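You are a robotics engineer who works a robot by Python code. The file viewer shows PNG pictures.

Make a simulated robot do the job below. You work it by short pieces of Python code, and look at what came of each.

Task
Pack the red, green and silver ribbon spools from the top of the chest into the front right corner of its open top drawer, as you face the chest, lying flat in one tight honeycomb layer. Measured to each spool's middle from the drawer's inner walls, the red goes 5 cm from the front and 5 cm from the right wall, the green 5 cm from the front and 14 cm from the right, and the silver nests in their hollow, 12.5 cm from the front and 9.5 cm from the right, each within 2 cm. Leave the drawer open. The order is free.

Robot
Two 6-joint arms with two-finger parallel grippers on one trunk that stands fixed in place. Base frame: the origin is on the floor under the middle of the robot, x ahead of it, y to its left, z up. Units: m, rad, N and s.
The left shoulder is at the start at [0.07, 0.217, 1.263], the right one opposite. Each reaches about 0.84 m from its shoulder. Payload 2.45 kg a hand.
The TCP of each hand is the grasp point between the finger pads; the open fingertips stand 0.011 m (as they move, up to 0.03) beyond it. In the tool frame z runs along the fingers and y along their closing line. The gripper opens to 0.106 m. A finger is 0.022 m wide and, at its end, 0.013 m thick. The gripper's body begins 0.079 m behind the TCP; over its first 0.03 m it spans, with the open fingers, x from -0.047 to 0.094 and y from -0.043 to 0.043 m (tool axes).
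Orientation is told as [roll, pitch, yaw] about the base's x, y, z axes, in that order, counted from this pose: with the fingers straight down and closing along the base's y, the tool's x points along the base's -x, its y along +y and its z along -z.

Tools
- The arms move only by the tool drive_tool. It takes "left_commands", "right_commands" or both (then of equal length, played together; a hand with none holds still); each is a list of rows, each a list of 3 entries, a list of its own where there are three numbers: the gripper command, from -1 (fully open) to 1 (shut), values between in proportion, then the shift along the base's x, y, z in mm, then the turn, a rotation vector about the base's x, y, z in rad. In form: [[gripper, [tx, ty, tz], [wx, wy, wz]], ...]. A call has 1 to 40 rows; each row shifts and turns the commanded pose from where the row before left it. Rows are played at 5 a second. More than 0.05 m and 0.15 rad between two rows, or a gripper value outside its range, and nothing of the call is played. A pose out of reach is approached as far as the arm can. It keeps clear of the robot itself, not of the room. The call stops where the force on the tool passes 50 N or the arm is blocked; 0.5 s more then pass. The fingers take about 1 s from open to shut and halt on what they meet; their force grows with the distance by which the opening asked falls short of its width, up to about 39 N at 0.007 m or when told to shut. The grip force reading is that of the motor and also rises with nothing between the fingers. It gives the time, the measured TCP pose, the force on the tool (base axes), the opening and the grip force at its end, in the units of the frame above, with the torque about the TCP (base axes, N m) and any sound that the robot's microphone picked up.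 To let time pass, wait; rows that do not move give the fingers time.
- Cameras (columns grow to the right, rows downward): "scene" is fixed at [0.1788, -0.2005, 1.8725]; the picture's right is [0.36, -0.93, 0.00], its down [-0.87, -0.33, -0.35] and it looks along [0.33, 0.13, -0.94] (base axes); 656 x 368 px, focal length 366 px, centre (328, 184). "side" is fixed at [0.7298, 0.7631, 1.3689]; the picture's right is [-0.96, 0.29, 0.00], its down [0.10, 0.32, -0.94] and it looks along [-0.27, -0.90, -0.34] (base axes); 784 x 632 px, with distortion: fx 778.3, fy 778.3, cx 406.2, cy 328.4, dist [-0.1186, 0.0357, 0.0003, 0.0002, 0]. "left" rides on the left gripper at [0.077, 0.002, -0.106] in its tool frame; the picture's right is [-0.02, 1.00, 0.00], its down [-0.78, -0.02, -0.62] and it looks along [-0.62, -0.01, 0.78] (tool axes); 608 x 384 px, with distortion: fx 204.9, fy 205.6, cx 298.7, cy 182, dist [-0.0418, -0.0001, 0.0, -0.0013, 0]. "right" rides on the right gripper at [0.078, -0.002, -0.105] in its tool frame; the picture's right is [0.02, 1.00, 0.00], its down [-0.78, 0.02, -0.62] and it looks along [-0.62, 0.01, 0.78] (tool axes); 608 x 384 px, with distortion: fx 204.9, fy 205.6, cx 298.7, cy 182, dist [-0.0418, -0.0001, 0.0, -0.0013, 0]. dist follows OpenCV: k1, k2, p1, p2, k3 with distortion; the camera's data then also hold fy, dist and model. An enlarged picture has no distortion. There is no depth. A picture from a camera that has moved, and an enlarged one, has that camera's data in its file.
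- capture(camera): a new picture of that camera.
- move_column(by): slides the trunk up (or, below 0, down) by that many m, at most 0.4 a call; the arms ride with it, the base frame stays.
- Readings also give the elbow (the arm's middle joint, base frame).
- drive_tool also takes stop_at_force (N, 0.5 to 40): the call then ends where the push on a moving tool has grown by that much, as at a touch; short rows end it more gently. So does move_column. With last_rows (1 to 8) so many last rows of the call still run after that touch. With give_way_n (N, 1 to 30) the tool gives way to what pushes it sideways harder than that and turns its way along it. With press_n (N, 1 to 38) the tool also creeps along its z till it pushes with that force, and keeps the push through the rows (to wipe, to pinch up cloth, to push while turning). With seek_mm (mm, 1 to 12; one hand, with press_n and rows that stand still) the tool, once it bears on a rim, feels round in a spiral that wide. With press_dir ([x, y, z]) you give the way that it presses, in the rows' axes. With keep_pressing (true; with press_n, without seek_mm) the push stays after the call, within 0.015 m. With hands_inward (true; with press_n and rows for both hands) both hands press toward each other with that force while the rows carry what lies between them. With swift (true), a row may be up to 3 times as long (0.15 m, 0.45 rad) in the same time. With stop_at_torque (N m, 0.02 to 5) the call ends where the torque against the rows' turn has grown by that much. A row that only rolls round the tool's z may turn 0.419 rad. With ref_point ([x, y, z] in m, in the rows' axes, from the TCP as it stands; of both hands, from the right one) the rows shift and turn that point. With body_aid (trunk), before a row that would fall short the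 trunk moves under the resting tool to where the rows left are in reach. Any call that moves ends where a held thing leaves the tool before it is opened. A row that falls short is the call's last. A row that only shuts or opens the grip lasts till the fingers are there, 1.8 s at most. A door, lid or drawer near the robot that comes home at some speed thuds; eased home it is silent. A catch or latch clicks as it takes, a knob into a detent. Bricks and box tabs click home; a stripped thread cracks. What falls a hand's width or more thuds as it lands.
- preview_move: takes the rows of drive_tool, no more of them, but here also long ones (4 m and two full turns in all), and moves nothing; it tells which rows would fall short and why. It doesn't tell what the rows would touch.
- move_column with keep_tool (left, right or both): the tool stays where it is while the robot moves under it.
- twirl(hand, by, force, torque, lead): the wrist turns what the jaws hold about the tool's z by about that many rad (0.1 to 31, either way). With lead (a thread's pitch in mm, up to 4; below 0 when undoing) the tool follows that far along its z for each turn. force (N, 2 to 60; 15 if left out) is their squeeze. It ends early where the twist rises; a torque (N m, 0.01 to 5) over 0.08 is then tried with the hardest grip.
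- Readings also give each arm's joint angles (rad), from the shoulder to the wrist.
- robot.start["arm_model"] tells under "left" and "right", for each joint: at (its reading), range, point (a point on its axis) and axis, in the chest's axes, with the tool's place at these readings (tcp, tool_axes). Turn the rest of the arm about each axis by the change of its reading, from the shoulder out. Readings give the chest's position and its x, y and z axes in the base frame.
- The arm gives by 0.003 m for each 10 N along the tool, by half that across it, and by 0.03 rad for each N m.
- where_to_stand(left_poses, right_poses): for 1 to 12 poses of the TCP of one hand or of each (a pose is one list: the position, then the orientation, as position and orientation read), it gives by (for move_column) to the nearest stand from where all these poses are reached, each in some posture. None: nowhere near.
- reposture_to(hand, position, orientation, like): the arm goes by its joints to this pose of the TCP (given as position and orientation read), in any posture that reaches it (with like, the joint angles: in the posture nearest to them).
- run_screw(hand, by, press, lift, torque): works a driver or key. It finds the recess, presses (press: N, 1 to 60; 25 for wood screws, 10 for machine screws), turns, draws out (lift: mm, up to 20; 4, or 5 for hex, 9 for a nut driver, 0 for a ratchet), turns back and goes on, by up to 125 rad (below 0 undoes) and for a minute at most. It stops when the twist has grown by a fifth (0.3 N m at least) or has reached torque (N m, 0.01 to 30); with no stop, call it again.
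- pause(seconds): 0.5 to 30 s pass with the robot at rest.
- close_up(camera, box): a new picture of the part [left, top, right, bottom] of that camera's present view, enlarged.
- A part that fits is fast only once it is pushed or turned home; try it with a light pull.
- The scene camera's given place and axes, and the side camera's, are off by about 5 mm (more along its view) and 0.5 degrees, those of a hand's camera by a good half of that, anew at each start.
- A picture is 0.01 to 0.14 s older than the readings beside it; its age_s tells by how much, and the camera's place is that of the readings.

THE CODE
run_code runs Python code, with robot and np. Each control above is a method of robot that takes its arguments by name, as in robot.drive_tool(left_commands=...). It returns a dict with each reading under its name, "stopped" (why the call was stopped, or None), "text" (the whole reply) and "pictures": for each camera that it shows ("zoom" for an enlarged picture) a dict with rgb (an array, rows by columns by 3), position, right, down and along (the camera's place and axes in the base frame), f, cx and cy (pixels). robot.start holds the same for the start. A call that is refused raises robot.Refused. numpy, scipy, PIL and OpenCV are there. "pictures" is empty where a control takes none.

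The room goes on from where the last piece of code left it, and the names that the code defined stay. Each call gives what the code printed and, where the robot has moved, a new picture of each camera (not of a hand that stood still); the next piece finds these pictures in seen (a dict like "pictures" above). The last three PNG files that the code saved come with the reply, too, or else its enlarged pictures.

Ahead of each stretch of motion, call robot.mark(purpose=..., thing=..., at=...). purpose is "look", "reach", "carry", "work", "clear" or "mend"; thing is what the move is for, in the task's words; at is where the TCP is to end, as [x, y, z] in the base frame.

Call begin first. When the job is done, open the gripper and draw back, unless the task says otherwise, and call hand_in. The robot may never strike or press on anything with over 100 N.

Request:
begin()

```text
The code runs in /workdir/runs/start0.
t: 0.0
left_position: [0.4014, 0.3363, 1.1635]
left_orientation: [0.001, 0.0, -0.002]
left_wrist_force: [0.4, 0.5, -0.5]
left_wrist_torque: [0.04, 0.02, 0.02]
left_gripper_width: 0.1061
left_grip_force: 0.1
left_joint angles: [-0.01, 2.367, 0.0, 2.059, 2.3, -1.218, 0.358]
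left_elbow: [0.1023, 0.4264, 1.4757]
right_position: [0.4028, -0.4515, 1.1555]
right_orientation: [0.002, 0.001, 0.0]
right_wrist_force: [0.3, 0.2, -0.5]
right_wrist_torque: [0.0, 0.02, -0.01]
right_gripper_width: 0.1059
right_grip_force: 0.1
right_joint angles: [0.271, 1.646, 0.0, 1.857, 1.721, -1.808, 0.293]
right_elbow: [0.0924, -0.5128, 1.2926]
trunk travel left (down, up): [-0.736, 0.204]
chest position: [0.0033, 0.0003, 1.262]
chest axes: [[1.0, 0.0, -0.002], [0.0, 1.0, 0.0005], [0.002, -0.0005, 1.0]]
at 0 s; pictures: scene, right, left, side
```

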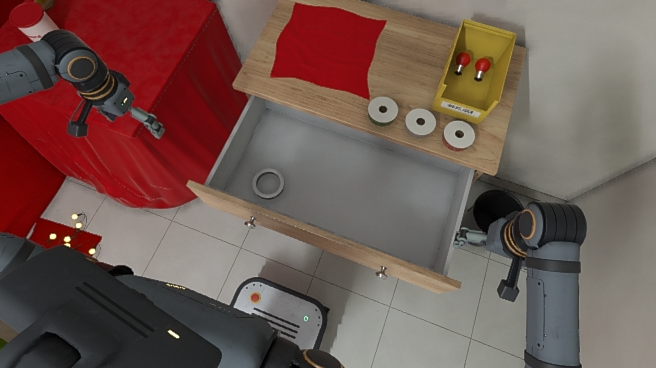

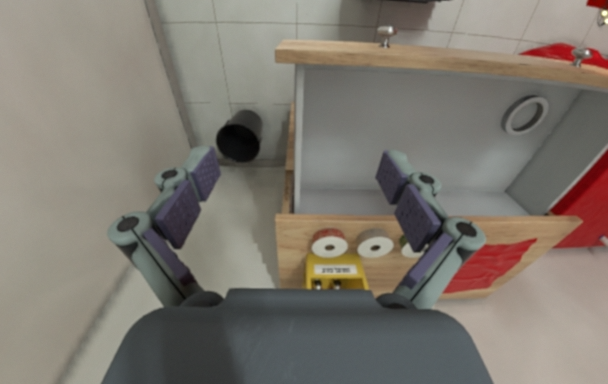

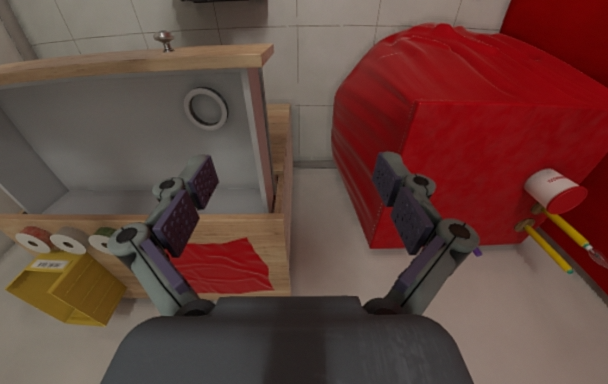

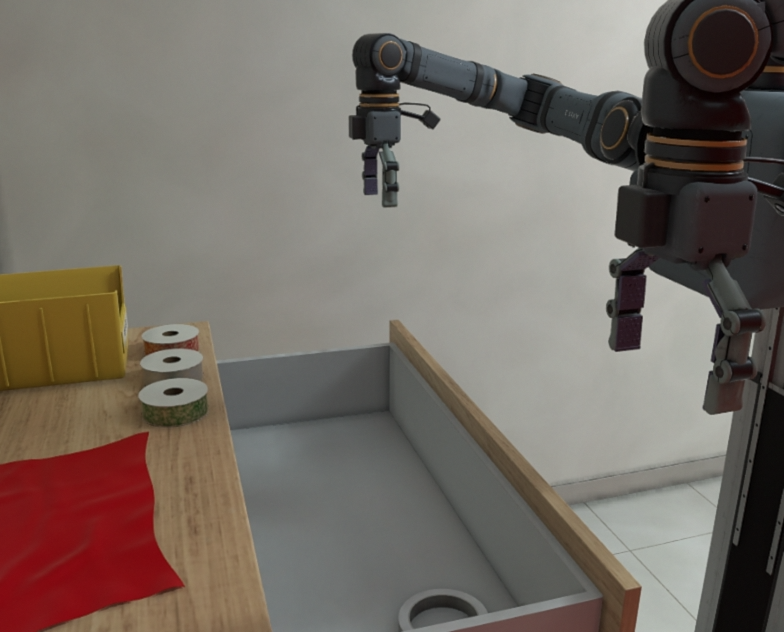

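```python
import numpy as np, cv2
from PIL import Image
S=robot.start
print(S.keys())
for k,p in S['pictures'].items():
    print(k,{a:(b if a!='rgb' else b.shape) for a,b in p.items()})
print(S['arm_model'])
Z={}
Z['sc_sp']=robot.close_up(camera='scene',box=[355,80,495,165])['pictures']['zoom']
Z['si_sp']=robot.close_up(camera='side',box=[100,305,250,435])['pictures']['zoom']
Z['r_sp']=robot.close_up(camera='right',box=[290,205,430,295])['pictures']['zoom']
for k,p in Z.items():
    print(k,{a:(b if a!='rgb' else b.shape) for a,b in p.items()})
```

```text
dict_keys(['stopped', 'text', 't', 'left_position', 'left_orientation', 'left_wrist_force', 'left_wrist_torque', 'left_gripper_width', 'left_grip_force', 'left_joint angles', 'left_elbow', 'right_position', 'right_orientation', 'right_wrist_force', 'right_wrist_torque', 'right_gripper_width', 'right_grip_force', 'right_joint angles', 'right_elbow', 'trunk travel left (down, up)', 'chest position', 'chest axes', 'pictures', 'arm_model'])
scene {'position': array([ 0.1788, -0.2005,  1.8725]), 'right': array([ 0.3577, -0.9338,  0.    ]), 'down': array([-0.8739, -0.3348, -0.3524]), 'along': array([ 0.3291,  0.1261, -0.9359]), 'f': 365.6, 'cx': 328.0, 'cy': 184.0, 'age_s': 0.094, 'rgb': (368, 656, 3)}
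right {'position': array([ 0.326 , -0.4541,  1.2608]), 'right': array([-0.0206,  0.9998,  0.0016]), 'down': array([0.7837, 0.0152, 0.621 ]), 'along': array([ 0.6208,  0.0141, -0.7838]), 'f': 204.9, 'cx': 298.7, 'cy': 182.0, 'fy': 205.6, 'dist': array([-0.0418, -0.0001,  0.    , -0.0013,  0.    ]), 'model': 'radial', 'age_s': 0.091, 'rgb': (384, 608, 3)}
left {'position': array([0.325 , 0.3381, 1.271 ]), 'right': array([ 2.270e-02,  9.998e-01, -8.000e-04]), 'down': array([ 0.7833, -0.0173,  0.6213]), 'along': array([ 0.6212, -0.0148, -0.7835]), 'f': 204.9, 'cx': 298.7, 'cy': 182.0, 'fy': 205.6, 'dist': array([-0.0418, -0.0001,  0.    , -0.0013,  0.    ]), 'model': 'radial', 'age_s': 0.097, 'rgb': (384, 608, 3)}
side {'position': array([0.7298, 0.7631, 1.3689]), 'right': array([-0.9567,  0.2911,  0.    ]), 'down': array([ 0.0978,  0.3216, -0.9418]), 'along': array([-0.2742, -0.901 , -0.3361]), 'f': 778.3, 'cx': 406.2, 'cy': 328.4, 'fy': 778.3, 'dist': array([-0.1186,  0.0357,  0.0003,  0.0002,  0.    ]), 'model': 'radial', 'age_s': 0.086, 'rgb': (632, 784, 3)}
{'left': {'at': [-0.01012, 2.36684, 0.0, 2.05966, 2.30034, -1.21772, 0.35744], 'range': [[-1.15192, 2.96706], [-0.40143, 2.56563], [0.0, 0.0], [0.03491, 2.51327], [-2.86234, 2.86234], [-2.00713, 0.95993], [-3.00197, 3.00197]], 'point': [[0.0674, 0.1482, 0.0005], [0.0674, 0.2173, 0.0005], [0.0679, 0.2797, 0.0643], [0.0987, 0.4255, 0.2128], [0.2036, 0.4099, 0.196], [0.3965, 0.3379, 0.1209], [0.3967, 0.3378, 0.0659]], 'axis': [[0.0, -1.0, 0.0005], [1.0, 0.0, -0.0082], [0.0, 0.0, 0.0], [-0.0057, 0.7143, -0.6998], [-0.8801, 0.3286, 0.3426], [-0.3501, -0.9367, -0.0008], [-0.0034, 0.0004, 1.0]], 'slides': [False, False, False, False, False, False, False], 'tcp': [0.3973, 0.3378, -0.0961], 'tool_axes': [[-1.0, 0.0002, -0.0034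], [0.0002, 1.0, -0.0004], [0.0034, -0.0004, -1.0]]}, 'right': {'at': [0.27122, 1.64637, 0.0, 1.85633, 1.72055, -1.80868, 0.29339], 'range': [[-1.15192, 2.96706], [-0.40143, 2.56563], [0.0, 0.0], [0.03491, 2.51327], [-2.86234, 2.86234], [-2.00713, 0.95993], [-3.00197, 3.00197]], 'point': [[0.0674, -0.1471, 0.0006], [0.0674, -0.2161, 0.0007], [0.0656, -0.3051, 0.0072], [0.0898, -0.5128, 0.0304], [0.1932, -0.5121, 0.0593], [0.397, -0.4505, 0.1116], [0.3972, -0.4506, 0.0566]], 'axis': [[0.0, -1.0, 0.0005], [-0.9629, -0.0001, -0.2699], [0.0, 0.0, 0.0], [-0.2691, 0.0759, 0.9601], [0.9296, 0.281, 0.2384], [0.289, -0.9573, 0.0014], [0.0031, -0.0005, -1.0]], 'slides': [False, False, False, False, False, False, False], 'tcp': [0.3977, -0.4506, -0.1054], 'tool_axes': [[-1.0, 0.0001, -0.0031], [0.0001, 1.0, -0.0005], [0.0031, -0.0005, -1.0]]}}
sc_sp {'position': array([ 0.1788, -0.2005,  1.8725]), 'right': array([ 0.3577, -0.9338,  0.    ]), 'down': array([-0.8739, -0.3348, -0.3524]), 'along': array([ 0.3291,  0.1261, -0.9359]), 'f': 1583.0, 'cx': -92.0, 'cy': 450.3, 'age_s': 0.094, 'rgb': (368, 656, 3)}
si_sp {'position': array([0.7298, 0.7631, 1.3689]), 'right': array([-0.9567,  0.2911,  0.    ]), 'down': array([ 0.0978,  0.3216, -0.9418]), 'along': array([-0.2742, -0.901 , -0.3361]), 'f': 3734.2, 'cx': 1518.4, 'cy': 114.3, 'age_s': 0.086, 'rgb': (636, 784, 3)}
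r_sp {'position': array([ 0.326 , -0.4541,  1.2608]), 'right': array([-0.0206,  0.9998,  0.0016]), 'down': array([0.7837, 0.0152, 0.621 ]), 'along': array([ 0.6208,  0.0141, -0.7838]), 'f': 839.5, 'cx': 42.8, 'cy': -93.9, 'age_s': 0.091, 'rgb': (384, 608, 3)}
at 0 s; pictures: 002_zoom.png, 003_zoom.png, 004_zoom.png
```

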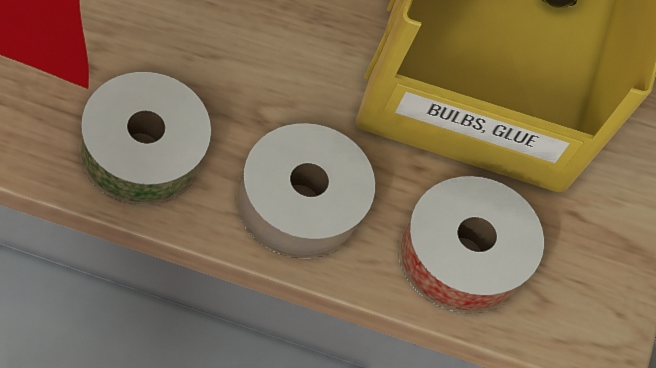

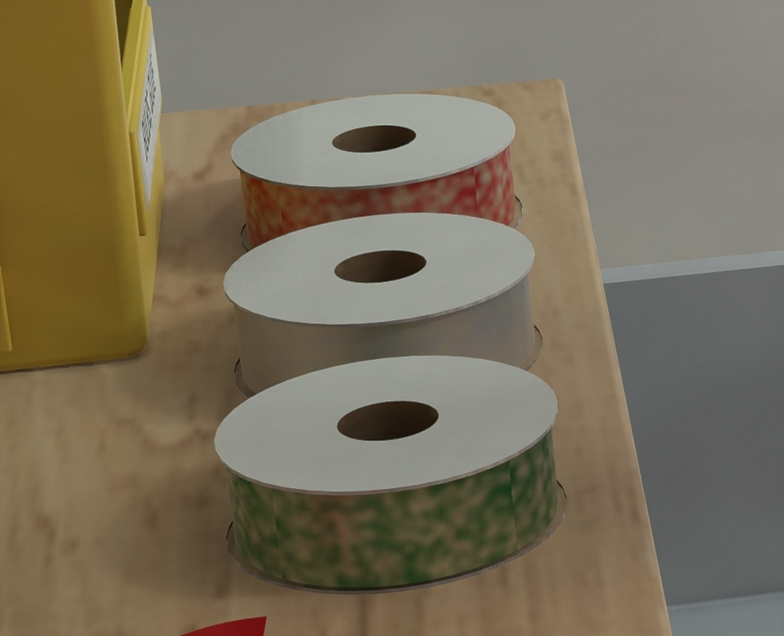

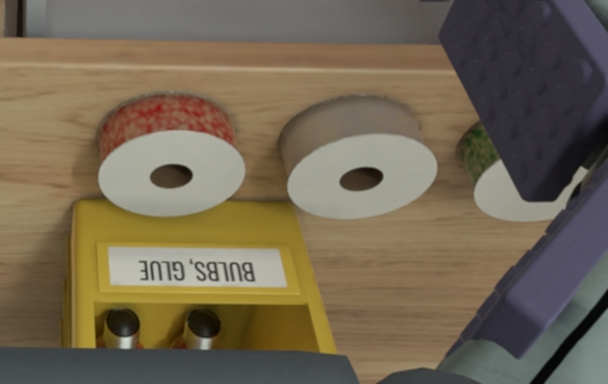

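```python
def ray(p,u,v):
    if 'dist' in p:
        K=np.array([[p['f'],0,p['cx']],[0,p['fy'],p['cy']],[0,0,1.]])
        x,y=cv2.undistortPointsIter(np.array([[[u,v]]],float),K,np.array(p['dist']),None,None,(3,100,1e-9))[0,0]
    else:
        x=(u-p['cx'])/p['f'];y=(v-p['cy'])/p.get('fy',p['f'])
    d=x*p['right']+y*p['down']+p['along']
    return np.array(p['position']),d/np.linalg.norm(d)
def tri(*obs):
    A=np.zeros((3,3));b=np.zeros(3);R=[]
    for p,u,v in obs:
        o,d=ray(p,u,v);M=np.eye(3)-np.outer(d,d);A+=M;b+=M@o;R.append((o,M))
    X=np.linalg.solve(A,b)
    return X.round(4),[round(float(np.linalg.norm(M@(X-o))),4) for o,M in R]
def onz(p,u,v,z):
    o,d=ray(p,u,v);return (o+d*(z-o[2])/d[2]).round(4)
def proj(p,X):
    q=np.array(X)-p['position'];c=np.array([q@p['right'],q@p['down'],q@p['along']])
    x,y=c[0]/c[2],c[1]/c[2]
    if 'dist' in p:
        k1,k2,p1,p2,k3=p['dist'];r=x*x+y*y;s=1+k1*r+k2*r*r+k3*r**3
        x,y=x*s+2*p1*x*y+p2*(r+2*x*x),y*s+p1*(r+2*y*y)+2*p2*x*y
    return np.array([p['cx']+p['f']*x,p['cy']+p.get('fy',p['f'])*y])
P=S['pictures']
print('red',tri((Z['sc_sp'],477,234),(Z['si_sp'],374,138.5),(Z['r_sp'],171,175.5)))
print('silver',tri((Z['sc_sp'],309.5,180),(Z['si_sp'],380,266.5),(Z['r_sp'],361.5,178.5)))
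print('green',tri((Z['sc_sp'],146,127),(Z['si_sp'],387.5,420.5)))
Z['sc_c']=robot.close_up(camera='scene',box=[340,150,520,300])['pictures']['zoom']
Z['si_c']=robot.close_up(camera='side',box=[200,300,450,460])['pictures']['zoom']
Z['r_c']=robot.close_up(camera='right',box=[250,30,450,230])['pictures']['zoom']
```

```text
red (array([ 0.7551, -0.3677,  0.9766]), [0.0056, 0.0029, 0.0041])
silver (array([ 0.7548, -0.2566,  0.9773]), [0.005, 0.0026, 0.0036])
green (array([ 0.7544, -0.1442,  0.9812]), [0.003, 0.003])
at 0 s; pictures: 005_zoom.png, 006_zoom.png, 007_zoom.png
```

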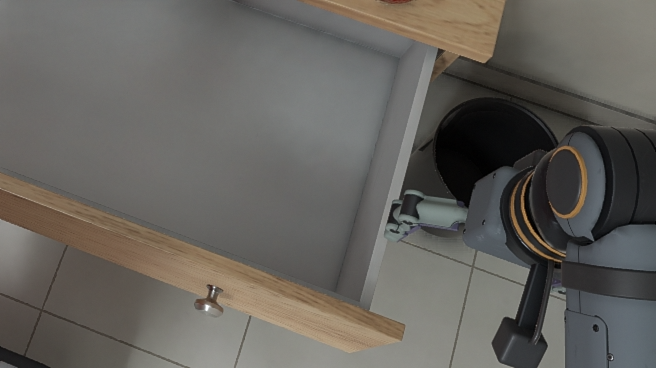

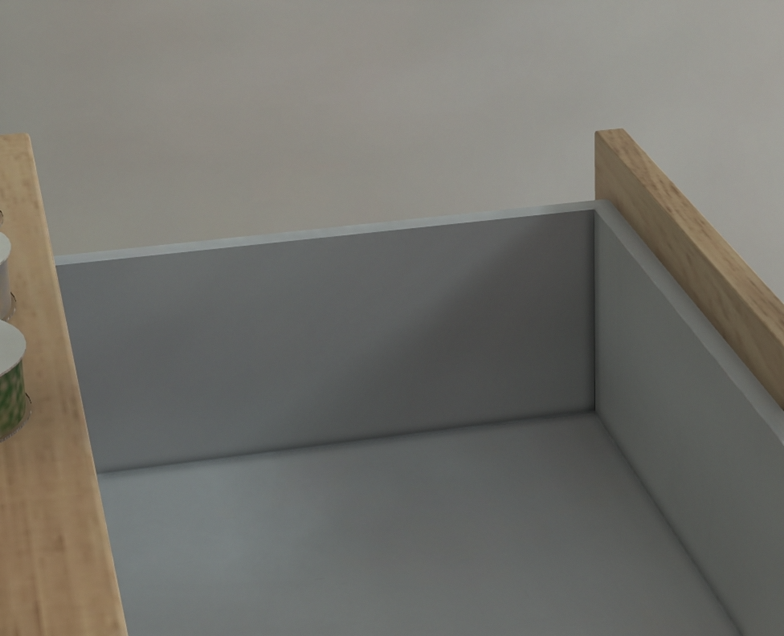

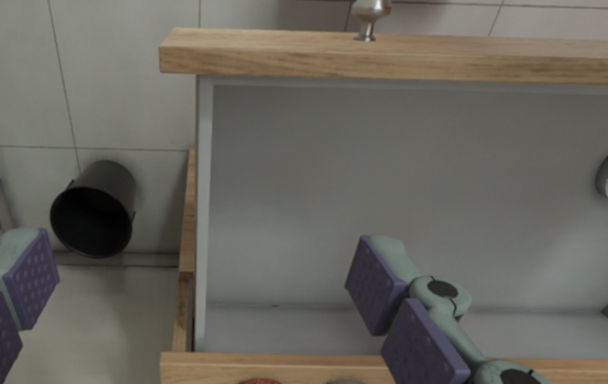

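```python
print('inner top corner',tri((Z['si_c'],595,208),(Z['r_c'],214,84)))
print('front panel top right back',tri((Z['si_c'],596,131),(Z['r_c'],159,47),(Z['sc_c'],405,325)))
print('front panel top right front',tri((Z['si_c'],624,129),(Z['r_c'],174,28),(Z['sc_c'],401,341)))
print('front panel alt', tri((Z['si_c'],596,131),(Z['r_c'],161,72),(Z['sc_c'],405,325)),tri((Z['si_c'],624,129),(Z['r_c'],159,47),(Z['sc_c'],401,341)))
print('chest top corner',tri((Z['si_c'],28,134),(Z['r_c'],161,363),(Z['sc_c'],492,55)))
for z in [0.78,0.79,0.8,0.81,0.82]:
    print(z,onz(Z['si_c'],595,411,z),onz(Z['si_c'],100,473,z),onz(Z['sc_c'],336,290,z),onz(Z['sc_c'],399,59,z))
for z in [0.977]:
    for nm,a,b in [('red',(411,232),(544,238)),('sil',(244,178),(375,184)),('gr',(82,126),(211,130))]:
        print(nm,np.linalg.norm(onz(Z['sc_sp'],*a,z)-onz(Z['sc_sp'],*b,z)))
    print(np.linalg.norm(onz(Z['si_sp'],215,441,z)-onz(Z['si_sp'],558,405,z)))
Z['si_g']=robot.close_up(camera='side',box=[310,20,470,220])['pictures']['zoom']
Z['si_gl']=robot.close_up(camera='side',box=[560,130,784,430])['pictures']['zoom']
Z['sc_gl']=robot.close_up(camera='scene',box=[50,50,190,150])['pictures']['zoom']
```

```text
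inner top corner (array([ 0.3894, -0.4436,  0.8903]), [0.0034, 0.0034])
front panel top right back (array([ 0.3743, -0.4846,  0.9211]), [0.006, 0.0171, 0.0117])
front panel top right front (array([ 0.3594, -0.4778,  0.9244]), [0.0064, 0.0148, 0.0088])
front panel alt (array([ 0.38  , -0.4835,  0.9218]), [0.0008, 0.0066, 0.0059]) (array([ 0.3633, -0.4839,  0.9213]), [0.0008, 0.0065, 0.0059])
chest top corner (array([ 0.6941, -0.4968,  0.9463]), [0.0028, 0.0052, 0.0069])
0.78 [ 0.401  -0.4177  0.78  ] [ 0.6727 -0.4214  0.78  ] [ 0.4267 -0.4366  0.78  ] [ 0.746  -0.4354  0.78  ]
0.79 [ 0.4066 -0.3976  0.79  ] [ 0.6736 -0.4013  0.79  ] [ 0.4244 -0.4344  0.79  ] [ 0.7408 -0.4332  0.79  ]
0.8 [ 0.4122 -0.3776  0.8   ] [ 0.6746 -0.3812  0.8   ] [ 0.4222 -0.4322  0.8   ] [ 0.7356 -0.4311  0.8   ]
0.81 [ 0.4178 -0.3575  0.81  ] [ 0.6756 -0.3611  0.81  ] [ 0.4199 -0.4301  0.81  ] [ 0.7304 -0.4289  0.81  ]
0.82 [ 0.4234 -0.3375  0.82  ] [ 0.6766 -0.341   0.82  ] [ 0.4176 -0.4279  0.82  ] [ 0.7253 -0.4268  0.82  ]
red 0.08424499985162325
sil 0.08440432453375833
gr 0.08434055963769749
0.0836316327713384
at 0 s; pictures: 008_zoom.png, 009_zoom.png, 010_zoom.png
```

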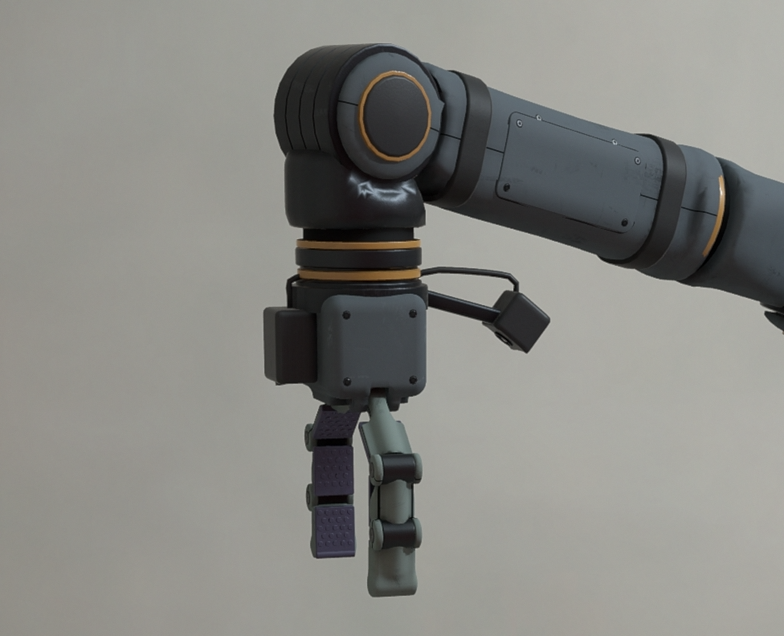

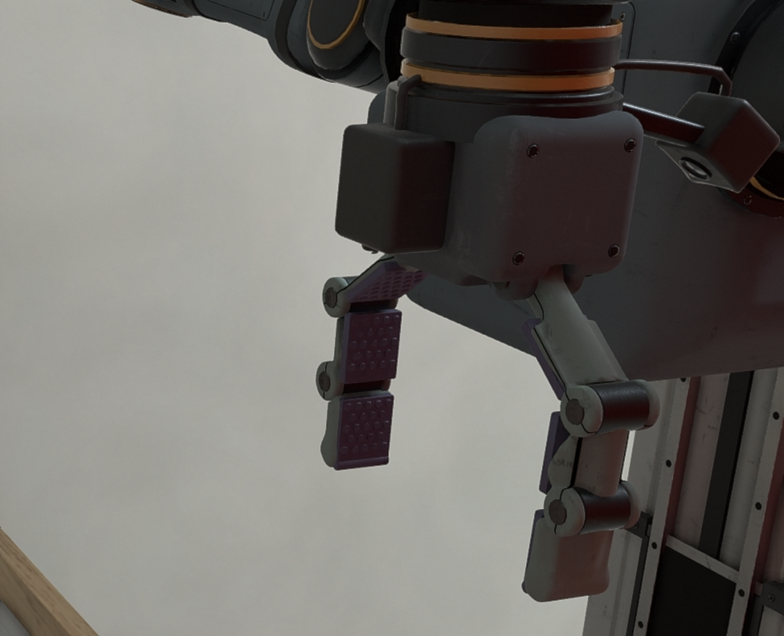

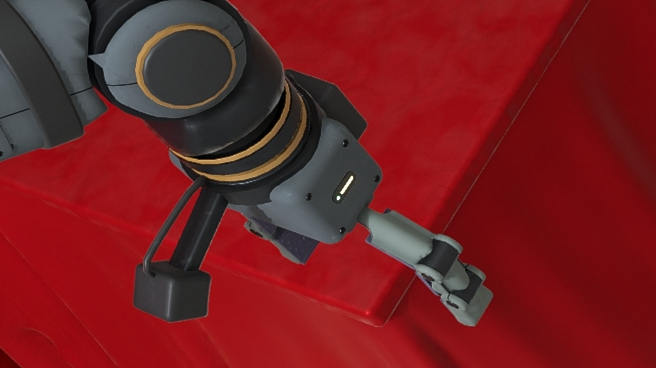

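```python
from scipy.spatial.transform import Rotation as Rot
R0=np.diag([-1.,1,-1])
def Rof(rpy): return Rot.from_euler('xyz',rpy).as_matrix()@R0
def rpyof(R): return Rot.from_matrix(R@R0.T).as_euler('xyz')
def onplane(p,u,v,n,c):
    o,d=ray(p,u,v);n=np.array(n,float);return o+d*(c-o@n)/(d@n)
tR=np.array(S['right_position']);tL=np.array(S['left_position'])
for nm,uv,x in [('midcap-',(128,223),.016),('midcap+',(466,229),.016),('discap-',(168,174),.016),('discap+',(426,178),.016),('mid outer-',(108,234),.014),('mid outer+',(486,240),.014),('dis outer-',(154,181),.014),('dis outer+',(441,186),.014),('tip-',(211,147),.011),('tip+',(385,151),.011)]:
    X=onplane(P['right'],*uv,[1,0,0],tR[0]-x);print(nm,(R0.T@(X-tR)).round(4))
for nm,uv,y in [('cam far',(551,319),0.0),('cam low',(527,353),0.0),('cam top',(512,290),0),('box l',(264,310),-0.02),('box l',(275,384),0.02),('tip near',(370,596),.06),('tip near',(416,595),.06),('tip far',(312,557),-.053),('tip far',(355,556),-.053),('cap',(369,468),.067),('cap',(422,468),.067),('cap2',(369,534),.067),('cap2',(422,534),.067),('plate',(335,398),.04),('plate',(425,392),.04),('plate',(426,298),.04),('wrist',(286,200),0),('wrist',(424,200),0),('wr',(275,100),0)]:
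    X=onplane(Z['si_g'],*uv,[0,1,0],tR[1]+y);print(nm,(R0.T@(X-tR)).round(4))
Z['r_f']=robot.close_up(camera='right',box=[90,130,300,320])['pictures']['zoom']
Z['si_b']=robot.close_up(camera='side',box=[0,250,230,440])['pictures']['zoom']
Z['sc_b']=robot.close_up(camera='scene',box=[380,10,560,160])['pictures']['zoom']
```

```text
midcap- [ 0.016  -0.0665 -0.0553]
midcap+ [ 0.016   0.064  -0.0563]
discap- [ 0.016  -0.0665 -0.0237]
discap+ [ 0.016   0.0638 -0.0237]
mid outer- [ 0.014  -0.073  -0.0592]
mid outer+ [ 0.014   0.0711 -0.0601]
dis outer- [ 0.014  -0.0727 -0.027 ]
dis outer+ [ 0.014   0.0707 -0.0275]
tip- [ 0.011  -0.0583  0.0131]
tip+ [0.011  0.0558 0.0119]
cam far [ 0.1011  0.     -0.1135]
cam low [ 0.0881  0.     -0.0967]
cam top [ 0.0796  0.     -0.1284]
box l [-0.0465 -0.02   -0.1198]
box l [-0.0509  0.02   -0.0871]
tip near [-0.014   0.06    0.0137]
tip near [0.01   0.06   0.0145]
tip far [-0.0157 -0.053   0.0129]
tip far [ 0.0084 -0.053   0.0135]
cap [-0.0157  0.067  -0.0506]
cap [ 0.0113  0.067  -0.0495]
cap2 [-0.016   0.067  -0.0184]
cap2 [ 0.0112  0.067  -0.0171]
plate [-0.0254  0.04   -0.0816]
plate [ 0.021  0.04  -0.083]
plate [ 0.0216  0.04   -0.1283]
wrist [-0.0386  0.     -0.1736]
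wrist [ 0.0325  0.     -0.1729]
wr [-0.0431  0.     -0.2201]
at 0 s; pictures: 011_zoom.png, 012_zoom.png, 013_zoom.png
```

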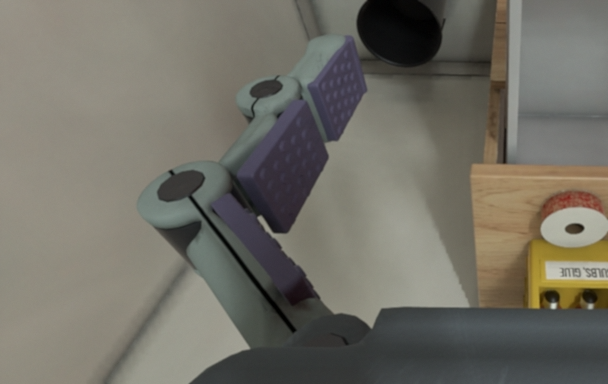

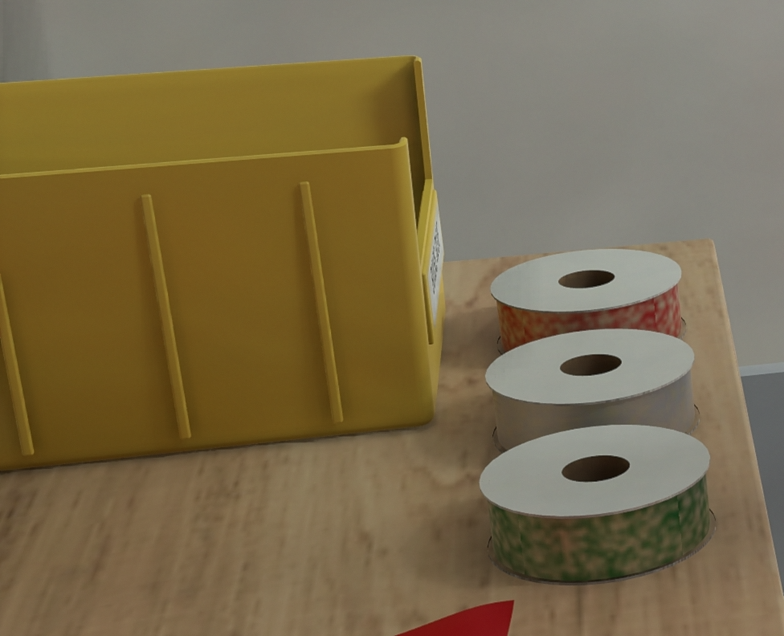

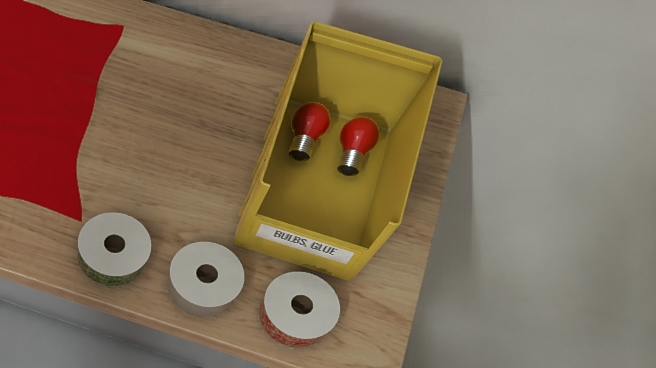

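```python
print('bin top front left',tri((Z['si_b'],403,140),(Z['sc_b'],268,186)))
print('bin top front right',tri((Z['si_b'],418,59),(Z['sc_b'],393,223)))
print('bin bottom', onz(Z['si_b'],434,420,0.947), onz(Z['sc_b'],237,246,0.947), onz(Z['sc_b'],349,280,0.947))
from scipy.optimize import least_squares
AM=S['arm_model']['right']
def fk(q,cz=1.262,full=False):
    T=np.eye(4);pts=[]
    for i in range(7):
        pt=np.array(AM['point'][i]);pts.append(T[:3,:3]@pt+T[:3,3])
        ax=np.array(AM['axis'][i])
        if np.linalg.norm(ax)<.5: continue
        R=Rot.from_rotvec(ax/np.linalg.norm(ax)*(q[i]-AM['at'][i])).as_matrix()
        A=np.eye(4);A[:3,:3]=R;A[:3,3]=pt-R@pt;T=T@A
    c=np.array([0.0033,0.0003,cz])
    p=T[:3,:3]@np.array(AM['tcp'])+T[:3,3]+c;R=T[:3,:3]@np.array(AM['tool_axes']).T
    return (p,R,np.array(pts)+c) if full else (p,R)
lo=np.array([r[0] for r in AM['range']]);hi=np.array([r[1] for r in AM['range']]);idx=[0,1,3,4,5,6]
def ik(p,R,cz,q0,lim=False):
    def f(x):
        q=np.zeros(7);q[idx]=x;a,B=fk(q,cz)
        return np.r_[a-p,0.2*Rot.from_matrix(B@R.T).as_rotvec()]
    r=least_squares(f,np.array(q0)[idx])
    q=np.zeros(7);q[idx]=r.x;return q,np.linalg.norm(r.fun)
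def Rtool(yaw,lean): return Rof([0,-np.radians(lean),np.radians(yaw)])
print(Rtool(0,30).round(2))
np.set_printoptions(precision=4,suppress=True,linewidth=150)
for cz in [1.2,1.262,1.32,1.38]:
  for lean in [25,30,35]:
    print('cz',cz,'lean',lean)
    for nm,g,yaw in [('pick red',[.755,-.368,.962],-30),('pick grn',[.755,-.144,.962],-25),('pick sil',[.755,-.257,.962],-15),('put red',[.444,-.388,.783],-135),('put grn',[.444,-.3,.783],-138),('put sil',[.519,-.344,.783],-165),('put sil',[.519,-.344,.783],170)]:
        R=Rtool(yaw,lean);p=np.array(g)-R[:,2]*0.012
        q,e=ik(p,R,cz,[0.9,.3,0,.8,.2,-1.4,-np.radians(yaw)])
        print('  ',nm,yaw,q.round(2),round(e,4),'OK' if e<1e-4 and (q>=lo).all() and (q<=hi).all() else '--', fk(q,cz,True)[2][3].round(3))
```

```text
]), [0.0037, 0.0037])
bin bottom [ 0.8187 -0.2915  0.947 ] [ 0.8294 -0.28    0.947 ] [ 0.8317 -0.4151  0.947 ]
[[-0.87  0.    0.5 ]
 [ 0.    1.    0.  ]
 [-0.5   0.   -0.87]]
cz 1.2 lean 25
   pick red -30 [ 1.2   0.18  0.    0.59 -0.09 -1.4   0.37] 0.0 OK [ 0.355 -0.269  1.124]
   pick grn -25 [ 1.18 -0.2   0.    0.63 -0.32 -1.46  0.58] 0.0 OK [ 0.352 -0.158  1.118]
   pick sil -15 [ 1.09  0.03  0.    0.82 -0.09 -1.49  0.23] 0.0 OK [ 0.348 -0.225  1.089]
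   put red -135 [ 0.33  0.29  0.    1.47 -0.08 -2.09  2.19] 0.0 -- [ 0.193 -0.302  0.942]
   put grn -138 [ 0.34  0.06  0.    1.51 -0.29 -2.15  2.26] 0.0 -- [ 0.198 -0.232  0.93 ]
   put sil -165 [ 0.75  0.19  0.    0.84 -0.04 -2.01  2.71] 0.0 OK [ 0.292 -0.273  1.008]
   put sil 170 [ 0.81  0.26  0.    0.73  0.17 -1.99 -3.16] 0.0 -- [ 0.299 -0.293  1.024]
cz 1.2 lean 30
   pick red -30 [ 1.08  0.18  0.    0.8  -0.11 -1.4   0.38] 0.0 OK [ 0.343 -0.268  1.089]
   pick grn -25 [ 1.07 -0.22  0.    0.8  -0.4  -1.44  0.57] 0.0 OK [ 0.34  -0.15   1.089]
   pick sil -15 [ 0.99  0.02  0.    0.98 -0.11 -1.46  0.23] 0.0 OK [ 0.336 -0.223  1.062]
   put red -135 [ 0.37  0.24  0.    1.4  -0.21 -2.11  2.15] 0.0 -- [ 0.204 -0.287  0.943]
   put grn -138 [ 0.38  0.02  0.    1.42 -0.4  -2.17  2.23] 0.0 -- [ 0.209 -0.222  0.935]
   put sil -165 [ 0.87  0.17  0.    0.62 -0.1  -1.98  2.7 ] 0.0 OK [ 0.314 -0.267  1.034]
   put sil 170 [ 1.    0.25  0.    0.37  0.1  -1.91 -3.2 ] 0.0 -- [ 0.33  -0.288  1.07 ]
cz 1.2 lean 35
   pick red -30 [ 0.98  0.17  0.    0.94 -0.14 -1.37  0.4 ] 0.0 OK [ 0.331 -0.266  1.063]
   pick grn -25 [ 0.99 -0.25  0.    0.92 -0.48 -1.4   0.56] 0.0 OK [ 0.328 -0.142  1.067]
   pick sil -15 [ 0.9   0.02  0.    1.1  -0.14 -1.41  0.23] 0.0 OK [ 0.323 -0.22   1.041]
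   put red -135 [ 0.41  0.2   0.    1.32 -0.34 -2.11  2.12] 0.0 -- [ 0.215 -0.274  0.945]
   put grn -138 [ 0.42 -0.01  0.    1.33 -0.49 -2.18  2.22] 0.0 -- [ 0.219 -0.213  0.941]
   put sil -165 [ 1.09  0.15  0.    0.19 -0.17 -1.84  2.73] 0.0026 -- [ 0.345 -0.261  1.091]
   put sil 170 [ 1.09  0.24  0.    0.19  0.07 -1.86 -3.21] 0.0117 -- [ 0.341 -0.286  1.094]
cz 1.262 lean 25
   pick red -30 [ 1.16  0.17  0.    0.48 -0.09 -1.24  0.39] 0.0 OK [ 0.352 -0.267  1.174]
   pick grn -25 [ 1.14 -0.19  0.    0.52 -0.33 -1.31  0.62] 0.0 OK [ 0.348 -0.159  1.167]
   pick sil -15 [ 1.02  0.03  0.    0.75 -0.09 -1.35  0.24] 0.0 OK [ 0.34  -0.225  1.133]
   put red -135 [ 0.32  0.25  0.    1.3  -0.1  -1.91  2.22] 0.0 OK [ 0.19  -0.291  0.999]
   put grn -138 [ 0.32  0.05  0.    1.34 -0.27 -1.98  2.32] 0.0 OK [ 0.192 -0.23   0.99 ]
   put sil -165 [ 0.84  0.17  0.    0.51 -0.06 -1.75  2.73] 0.0 OK [ 0.308 -0.267  1.088]
   put sil 170 [ 1.    0.23  0.    0.19  0.1  -1.64 -3.21] 0.0015 -- [ 0.331 -0.285  1.132]
cz 1.262 lean 30
   pick red -30 [ 1.02  0.17  0.    0.71 -0.11 -1.26  0.41] 0.0 OK [ 0.336 -0.266  1.135]
   pick grn -25 [ 1.01 -0.22  0.    0.71 -0.41 -1.31  0.62] 0.0 OK [ 0.333 -0.152  1.135]
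   pick sil -15 [ 0.92  0.02  0.    0.91 -0.11 -1.32  0.25] 0.0 OK [ 0.325 -0.222  1.106]
   put red -135 [ 0.37  0.21  0.    1.22 -0.22 -1.93  2.2 ] 0.0 OK [ 0.203 -0.278  1.002]
   put grn -138 [ 0.37  0.02  0.    1.25 -0.36 -1.99  2.31] 0.0 OK [ 0.206 -0.221  0.996]
   put sil -165 [ 1.    0.16  0.    0.19 -0.12 -1.66  2.74] 0.0072 -- [ 0.335 -0.262  1.13 ]
   put sil 170 [ 1.    0.23  0.    0.19  0.1  -1.68 -3.21] 0.015 -- [ 0.331 -0.284  1.132]
cz 1.262 lean 35
   pick red -30 [ 0.92  0.16  0.    0.86 -0.15 -1.23  0.43] 0.0 OK [ 0.322 -0.264  1.109]
   pick grn -25 [ 0.92 -0.24  0.    0.84 -0.49 -1.27  0.62] 0.0 OK [ 0.319 -0.145  1.112]
   pick sil -15 [ 0.83  0.01  0.    1.03 -0.14 -1.27  0.25] 0.0 OK [ 0.311 -0.22   1.085]
   put red -135 [ 0.41  0.17  0.    1.13 -0.33 -1.94  2.2 ] 0.0 OK [ 0.216 -0.267  1.007]
   put grn -138 [ 0.42 -0.01  0.    1.14 -0.44 -2.    2.32] 0.0 OK [ 0.219 -0.213  1.003]
   put sil -165 [ 1.    0.15  0.    0.19 -0.15 -1.69  2.75] 0.0198 -- [ 0.335 -0.259  1.129]
   put sil 170 [ 1.    0.23  0.    0.19  0.09 -1.71 -3.21] 0.0285 -- [ 0.331 -0.284  1.132]
cz 1.32 lean 25
   pick red -30 [ 1.22  0.17  0.    0.19 -0.12 -1.    0.42] 0.0038 -- [ 0.356 -0.265  1.248]
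   pick grn -25 [ 1.22 -0.18  0.    0.19 -0.34 -1.06  0.71] 0.0021 -- [ 0.356 -0.162  1.248]
   pick sil -15 [ 1.01  0.03  0.    0.6  -0.09 -1.18  0.26] 0.0 OK [ 0.338 -0.224  1.188]
   put red -135 [ 0.35  0.22  0.    1.09 -0.13 -1.73  2.25] 0.0 OK [ 0.198 -0.281  1.058]
   put grn -138 [ 0.34  0.04  0.    1.14 -0.26 -1.79  2.37] 0.0 OK [ 0.198 -0.228  1.05 ]
   put sil -165 [ 0.92  0.16  0.    0.19 -0.07 -1.47  2.75] 0.0136 -- [ 0.322 -0.264  1.166]
   put sil 170 [ 0.92  0.22  0.    0.19  0.12 -1.49 -3.2 ] 0.0201 -- [ 0.319 -0.282  1.168]
cz 1.32 lean 30
   pick red -30 [ 1.02  0.16  0.    0.53 -0.13 -1.08  0.44] 0.0 OK [ 0.337 -0.264  1.194]
   pick grn -25 [ 1.02 -0.2   0.    0.52 -0.43 -1.14  0.69] 0.0 OK [ 0.335 -0.155  1.194]
   pick sil -15 [ 0.89  0.02  0.    0.78 -0.12 -1.17  0.27] 0.0 OK [ 0.321 -0.222  1.157]
   put red -135 [ 0.41  0.18  0.    0.99 -0.23 -1.74  2.25] 0.0 OK [ 0.214 -0.27   1.064]
   put grn -138 [ 0.4   0.01  0.    1.02 -0.34 -1.81  2.38] 0.0 OK [ 0.215 -0.22   1.059]
   put sil -165 [ 0.92  0.15  0.    0.19 -0.11 -1.51  2.76] 0.0261 -- [ 0.323 -0.26   1.166]
   put sil 170 [ 0.92  0.22  0.    0.19  0.11 -1.53 -3.2 ] 0.0336 -- [ 0.32  -0.282  1.169]
cz 1.32 lean 35
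   pick red -30 [ 0.9   0.15  0.    0.71 -0.17 -1.07  0.47] 0.0 OK [ 0.32  -0.262  1.163]
   pick grn -25 [ 0.91 -0.23  0.    0.68 -0.51 -1.12  0.69] 0.0 OK [ 0.318 -0.149  1.167]
   pick sil -15 [ 0.8   0.01  0.    0.91 -0.15 -1.12  0.28] 0.0 OK [ 0.305 -0.22   1.135]
   put red -135 [ 0.47  0.15  0.    0.86 -0.33 -1.74  2.27] 0.0 OK [ 0.231 -0.26   1.073]
   put grn -138 [ 0.47 -0.01  0.    0.87 -0.41 -1.81  2.41] 0.0 OK [ 0.233 -0.214  1.07 ]
   put sil -165 [ 0.92  0.14  0.    0.19 -0.14 -1.54  2.77] 0.0387 -- [ 0.323 -0.257  1.166]
   put sil 170 [ 0.92  0.22  0.    0.19  0.11 -1.57 -3.2 ] 0.047 -- [ 0.32  -0.281  1.169]
cz 1.38 lean 25
   pick red -30 [ 1.12  0.16  0.    0.19 -0.11 -0.86  0.44] 0.0175 -- [ 0.348 -0.264  1.279]
   pick grn -25 [ 1.12 -0.17  0.    0.19 -0.37 -0.93  0.74] 0.0154 -- [ 0.347 -0.165  1.28 ]
   pick sil -15 [ 1.12  0.03  0.    0.19 -0.11 -0.88  0.29] 0.0038 -- [ 0.352 -0.224  1.279]
   put red -135 [ 0.45  0.19  0.    0.75 -0.17 -1.49  2.29] 0.0 OK [ 0.224 -0.272  1.13 ]
   put grn -138 [ 0.42  0.04  0.    0.82 -0.26 -1.57  2.43] 0.0 OK [ 0.22  -0.226  1.122]
   put sil -165 [ 0.83  0.15  0.    0.19 -0.06 -1.31  2.76] 0.0365 -- [ 0.308 -0.262  1.205]
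   put sil 170 [ 0.83  0.21  0.    0.19  0.13 -1.33 -3.2 ] 0.0427 -- [ 0.306 -0.279  1.207]
cz 1.38 lean 30
   pick red -30 [ 1.1   0.15  0.    0.19 -0.18 -0.8   0.49] 0.0078 -- [ 0.347 -0.261  1.275]
   pick grn -25 [ 1.1  -0.19  0.    0.19 -0.47 -0.88  0.81] 0.0076 -- [ 0.345 -0.16   1.275]
   pick sil -15 [ 0.93  0.02  0.    0.51 -0.14 -0.95  0.3 ] 0.0 OK [ 0.328 -0.222  1.228]
   put red -135 [ 0.55  0.16  0.    0.57 -0.27 -1.47  2.32] 0.0 OK [ 0.249 -0.262  1.146]
   put grn -138 [ 0.53  0.01  0.    0.63 -0.33 -1.56  2.47] 0.0 OK [ 0.246 -0.22   1.138]
   put sil -165 [ 0.84  0.14  0.    0.19 -0.09 -1.35  2.78] 0.0489 -- [ 0.309 -0.259  1.206]
   put sil 170 [ 0.84  0.21  0.    0.19  0.13 -1.37 -3.2 ] 0.0559 -- [ 0.307 -0.278  1.208]
cz 1.38 lean 35
   pick red -30 [ 1.02  0.14  0.    0.31 -0.23 -0.79  0.54] 0.0 OK [ 0.337 -0.258  1.252]
   pick grn -25 [ 1.08 -0.21  0.    0.19 -0.59 -0.83  0.9 ] 0.0008 -- [ 0.342 -0.155  1.27 ]
   pick sil -15 [ 0.82  0.01  0.    0.69 -0.17 -0.92  0.32] 0.0 OK [ 0.308 -0.22   1.199]
   put red -135 [ 0.75  0.13  0.    0.19 -0.38 -1.36  2.41] 0.0021 -- [ 0.293 -0.254  1.185]
   put grn -138 [ 0.75 -0.01  0.    0.19 -0.4  -1.43  2.57] 0.0011 -- [ 0.296 -0.214  1.184]
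   put sil -165 [ 0.84  0.13  0.    0.19 -0.13 -1.38  2.79] 0.0614 -- [ 0.31  -0.256  1.206]
   put sil 170 [ 0.84  0.21  0.    0.19  0.12 -1.41 -3.2 ] 0.0692 -- [ 0.308 -0.278  1.209]
at 0 s; pictures: none, as the robot has not moved
```

```python
print('bin top',tri((Z['si_b'],403,140),(Z['sc_b'],268,186)),tri((Z['si_b'],418,59),(Z['sc_b'],393,223)))
for nm,uv,x in [('cap',(181,185),.015),('l1',(215,228),.011),('l2',(295,330),.011),('piv',(340,316),.012),('dcap',(266,89),.015),('pad tip near',(350,36),.011),('pad tip far',(367,91),-.011),('pad root near',(316,88),.011),('pad root far',(336,141),-.011)]:
    X=onplane(Z['r_f'],*uv,[1,0,0],tR[0]-x);print(nm,(R0.T@(X-tR)).round(4))
# spool height from side view
for z in [.947,.949,.951]: print(z,onz(Z['si_sp'],400,592,z))
print(onz(Z['si_sp'],391,490,.979))
from scipy.interpolate import CubicSpline, PchipInterpolator
def gw(w): return float(np.clip(1-w/0.053,-1,1))
cur={'p':np.array(S['right_position']),'yaw':0.,'lean':0.,'g':-1.}
def plan(wps,vmax=0.04,wmax=0.13,ramp=3,start=None,sm=0.025):
    """wps: (p,yaw,lean,g); rounded polyline, eased"""
    c=start or cur
    W=np.array([np.r_[c['p'],c['yaw'],c['lean'],c['g']]]+[np.r_[w[0],w[1],w[2],w[3]] for w in wps],float)
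    def cost(D): return np.maximum(np.linalg.norm(D[:,:3],axis=1)/vmax,np.radians(np.linalg.norm(D[:,3:5],axis=1))/wmax)+1e-9
    pts=[W[0]]
    for i in range(1,len(W)-1):
        la=np.linalg.norm(W[i,:3]-W[i-1,:3]);lb=np.linalg.norm(W[i+1,:3]-W[i,:3])
        s=sm[i-1] if hasattr(sm,'__len__') else sm
        A=W[i]+(W[i-1]-W[i])*min(.5,s/la);B=W[i]+(W[i+1]-W[i])*min(.5,s/lb)
        for t in np.linspace(0,1,15): pts.append((1-t)**2*A+2*t*(1-t)*W[i]+t*t*B)
    pts.append(W[-1]);pts=np.array(pts)
    s=np.r_[0,np.cumsum(cost(np.diff(pts,axis=0)))]
    n=1
    while True:
        k=np.arange(n);v=np.minimum(1,np.minimum((k+.7)/ramp,(n-k-.5)/ramp))
        if v.sum()>=s[-1]: break
        n+=1
    u=np.r_[0,np.cumsum(v)]/v.sum()*s[-1]
    Q=np.array([np.interp(u,s,pts[:,j]) for j in range(6)]).T
    rows=[]
    for a,b in zip(Q[:-1],Q[1:]):
        w=Rot.from_matrix(Rtool(b[3],b[4])@Rtool(a[3],a[4]).T).as_rotvec()
        rows.append([float(b[5]),((b[:3]-a[:3])*1000).tolist(),w.tolist()])
    return rows,Q
def go(rows,Q,**kw):
    global last
    r=robot.drive_tool(right_commands=rows,**kw);last=r
    cur.update(p=Q[-1,:3].copy(),yaw=Q[-1,3],lean=Q[-1,4],g=Q[-1,5])
    show(r);return r
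def show(r):
    print('stopped',r['stopped'],'t',r['t'],'cmd',cur['p'],{k[6:]:r[k] for k in r if k.startswith('right_')},'chest',r.get('chest position'))
for yaw in [-30,-35,-40]:
  for lean in [25,27]:
    R=Rtool(yaw,lean);p=np.array([.757,-.368,.962])-R[:,2]*0.014
    print(yaw,lean,ik(p,R,1.262,[0.9,.3,0,.8,.2,-1.4,.5]))
R=Rtool(-37,26);pg=np.array([.755,-.368,.962])-R[:,2]*0.014
pre=pg-R[:,2]*0.075
rows,Q=plan([(pg-R[:,2]*0.15,-37,26,gw(.1)),(pre,-37,26,gw(.1))],sm=0.06)
print(len(rows),pre);print(robot.preview_move(right_commands=rows)['text'])
q=S['right_joint angles']
for a in Q:
    q,e=ik(a[:3],Rtool(a[3],a[4]),1.262,q);print(a.round(3),q.round(2),round(e,4))
```

```text
bin top (array([ 0.8174, -0.2797,  1.0764]), [0.0029, 0.0029]) (array([ 0.8179, -0.4115,  1.0769]), [0.0037, 0.0037])
cap [ 0.015  -0.0673 -0.0549]
l1 [ 0.011  -0.0583 -0.0619]
l2 [ 0.011  -0.0354 -0.0797]
piv [ 0.012  -0.0288 -0.078 ]
dcap [ 0.015  -0.0665 -0.0228]
pad tip near [ 0.011  -0.0575  0.0135]
pad tip far [-0.011  -0.0559  0.0116]
pad root near [ 0.011  -0.0571 -0.0167]
pad root far [-0.011  -0.0578 -0.0152]
0.947 [ 0.7528 -0.112   0.947 ]
0.949 [ 0.7526 -0.1079  0.949 ]
0.951 [ 0.7525 -0.1037  0.951 ]
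[ 0.752  -0.1025  0.979 ]
-30 25 (array([ 1.1779,  0.1732,  0.    ,  0.455 , -0.0954, -1.234 ,  0.39  ]), np.float64(7.94103856015692e-13))
-30 27 (array([ 1.106 ,  0.1718,  0.    ,  0.5776, -0.1002, -1.2539,  0.3969]), np.float64(1.6180699505653138e-09))
-35 25 (array([ 1.2317,  0.1584,  0.    ,  0.3561, -0.1505, -1.2055,  0.4979]), np.float64(7.444418121329374e-09))
-35 27 (array([ 1.1424,  0.1559,  0.    ,  0.5122, -0.1559, -1.2433,  0.5015]), np.float64(9.266417608067958e-14))
-40 25 (array([ 1.3196,  0.1446,  0.    ,  0.1904, -0.2107, -1.1443,  0.6157]), np.float64(0.0013965010320493058))
-40 27 (array([ 1.1998,  0.1406,  0.    ,  0.4068, -0.2126, -1.2181,  0.6111]), np.float64(1.1649772905642197e-09))
13 [ 0.7238 -0.3445  1.042 ]
right hand would fall short: row 6, 7, 8, 9, 10, 12 (row 6: joint 2 at its end (1 is at the shoulder); short by 0.028 m and 0.07 rad; another posture of the arm reaches the last pose; with body_aid the robot looks for a place from which the rows are in reach)
[ 0.403 -0.452  1.156  0.     0.    -1.   ] [ 0.22  1.72  0.    1.85  1.77 -1.74  0.28] 0.0
[ 0.411 -0.448  1.154 -1.013  0.712 -0.997] [ 0.12  1.84  0.    1.84  1.86 -1.61  0.27] 0.0
[ 0.43  -0.44   1.151 -3.475  2.442 -0.989] [-0.01  2.02  0.    1.82  2.   -1.42  0.28] 0.0
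[ 0.462 -0.426  1.146 -7.384  5.189 -0.977] [-0.16  2.22  0.    1.78  2.15 -1.21  0.31] 0.0
[  0.496  -0.411   1.141 -11.727   8.241  -0.964] [-0.29  2.39  0.    1.73  2.29 -1.03  0.35] 0.0
[  0.531  -0.396   1.135 -16.071  11.293  -0.951] [-0.4   2.53  0.    1.67  2.42 -0.91  0.39] 0.0
[  0.565  -0.382   1.13  -20.414  14.345  -0.938] [-0.5   2.66  0.    1.6   2.53 -0.81  0.45] 0.0
[  0.6    -0.367   1.125 -24.757  17.397  -0.924] [-0.6   2.77  0.    1.52  2.61 -0.75  0.52] 0.0
[  0.635  -0.352   1.119 -29.101  20.449  -0.911] [-0.7   2.88  0.    1.41  2.67 -0.72  0.61] 0.0
[  0.669  -0.338   1.112 -33.319  23.414  -0.898] [-0.81  2.96  0.    1.27  2.7  -0.72  0.72] 0.0
[  0.701  -0.332   1.092 -36.496  25.646  -0.888] [-0.94  3.01  0.    1.11  2.7  -0.73  0.8 ] 0.0
[  0.715  -0.338   1.065 -37.     26.     -0.887] [-1.05  3.01  0.    1.01  2.71 -0.73  0.79] 0.0
[  0.722  -0.343   1.048 -37.     26.     -0.887] [-1.11  3.    0.    0.94  2.72 -0.72  0.78] 0.0
[  0.724  -0.345   1.042 -37.     26.     -0.887] [-1.13  3.    0.    0.92  2.72 -0.72  0.77] 0.0
at 0 s; pictures: scene, side
```

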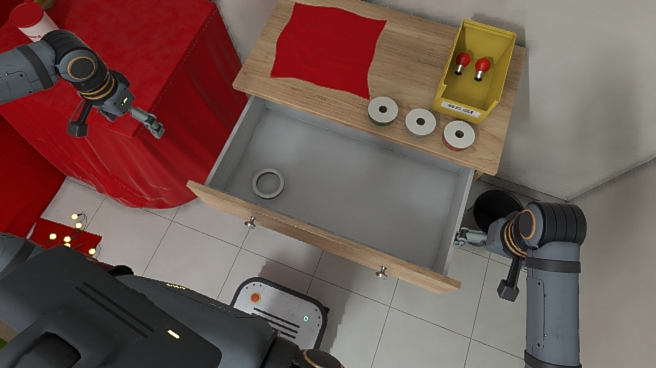

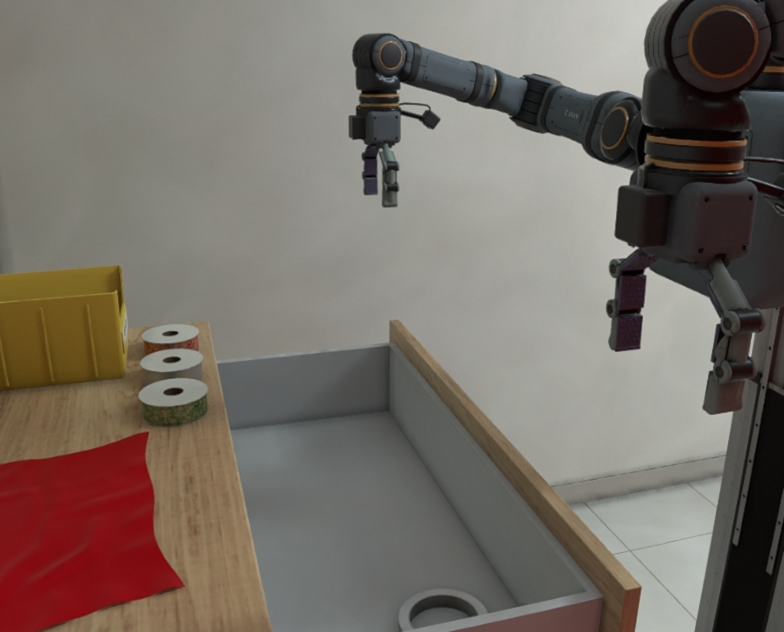

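```python
R=Rtool(-35,27);pg=np.array([.755,-.368,.962])-R[:,2]*0.014
pre=pg-R[:,2]*0.085
q0=np.array(S['right_joint angles'])
q1,e=ik(pre,R,1.262,[0.9,.3,0,.8,.2,-1.4,.5]);print(pre,q1,e)
for t in np.linspace(0,1,21):
    p,Rr,pts=fk(q0+(q1-q0)*t,1.262,True);print(round(t,2),p.round(3),np.degrees(rpyof(Rr)).round(0),pts[3].round(3))
```

```text
[ 0.7182 -0.3422  1.0502] [ 1.0047  0.1421  0.      1.0094 -0.146  -1.6038  0.471 ] 1.2528292945096036e-08
0.0 [ 0.401 -0.45   1.156] [ 0. -0.  0.] [ 0.093 -0.513  1.292]
0.05 [ 0.42  -0.464  1.153] [ 0. -4. -3.] [ 0.099 -0.513  1.272]
0.1 [ 0.439 -0.478  1.149] [ 1. -8. -6.] [ 0.106 -0.513  1.252]
0.15 [ 0.456 -0.491  1.144] [  1. -11.  -9.] [ 0.115 -0.51   1.232]
0.2 [ 0.473 -0.502  1.137] [  2. -14. -13.] [ 0.125 -0.506  1.214]
0.25 [ 0.49  -0.511  1.13 ] [  3. -17. -16.] [ 0.136 -0.5    1.197]
0.3 [ 0.507 -0.519  1.122] [  4. -19. -20.] [ 0.148 -0.493  1.181]
0.35 [ 0.523 -0.524  1.113] [  5. -20. -23.] [ 0.162 -0.484  1.166]
0.4 [ 0.539 -0.527  1.104] [  6. -21. -26.] [ 0.176 -0.473  1.153]
0.45 [ 0.556 -0.527  1.094] [  7. -22. -29.] [ 0.191 -0.461  1.141]
0.5 [ 0.572 -0.524  1.084] [  8. -23. -31.] [ 0.206 -0.448  1.131]
0.55 [ 0.588 -0.518  1.074] [  8. -23. -34.] [ 0.221 -0.433  1.123]
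0.6 [ 0.604 -0.509  1.065] [  8. -23. -35.] [ 0.236 -0.417  1.116]
0.65 [ 0.62  -0.497  1.057] [  8. -23. -37.] [ 0.251 -0.4    1.112]
0.7 [ 0.636 -0.482  1.05 ] [  8. -24. -38.] [ 0.266 -0.382  1.109]
0.75 [ 0.652 -0.465  1.045] [  7. -24. -38.] [ 0.28  -0.363  1.109]
0.8 [ 0.667 -0.445  1.041] [  6. -24. -39.] [ 0.294 -0.343  1.11 ]
0.85 [ 0.681 -0.422  1.04 ] [  5. -24. -38.] [ 0.306 -0.323  1.113]
0.9 [ 0.695 -0.397  1.041] [  3. -25. -38.] [ 0.317 -0.302  1.117]
0.95 [ 0.707 -0.371  1.044] [  2. -26. -36.] [ 0.327 -0.28   1.123]
1.0 [ 0.718 -0.342  1.05 ] [ -0. -27. -35.] [ 0.335 -0.258  1.13 ]
at 0 s; pictures: none, as the robot has not moved
```

```python
robot.mark(purpose='reach',thing='red ribbon spool',at=pg.tolist())
r=robot.reposture_to(hand='right',position=pre.tolist(),orientation=rpyof(R).tolist(),like=q1.tolist())
last=r
cur.update(p=pre.copy(),yaw=-35.,lean=27.,g=-1.);show(r)
```

```text
stopped None t 3.8 cmd [ 0.7182 -0.3422  1.0502] {'position': [0.7186, -0.3434, 1.0496], 'orientation': [0.003, -0.47, -0.614], 'wrist_force': [-0.1, -0.5, 0.2], 'wrist_torque': [0.01, -0.02, 0.02], 'gripper_width': 0.1059, 'grip_force': 0.1, 'joint angles': [0.997, 0.145, 0.0, 1.033, -0.14, -1.616, 0.471], 'elbow': [0.3346, -0.2575, 1.1284]} chest [0.0039, 0.0008, 1.2631]
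at 4 s; pictures: scene, right, side
```

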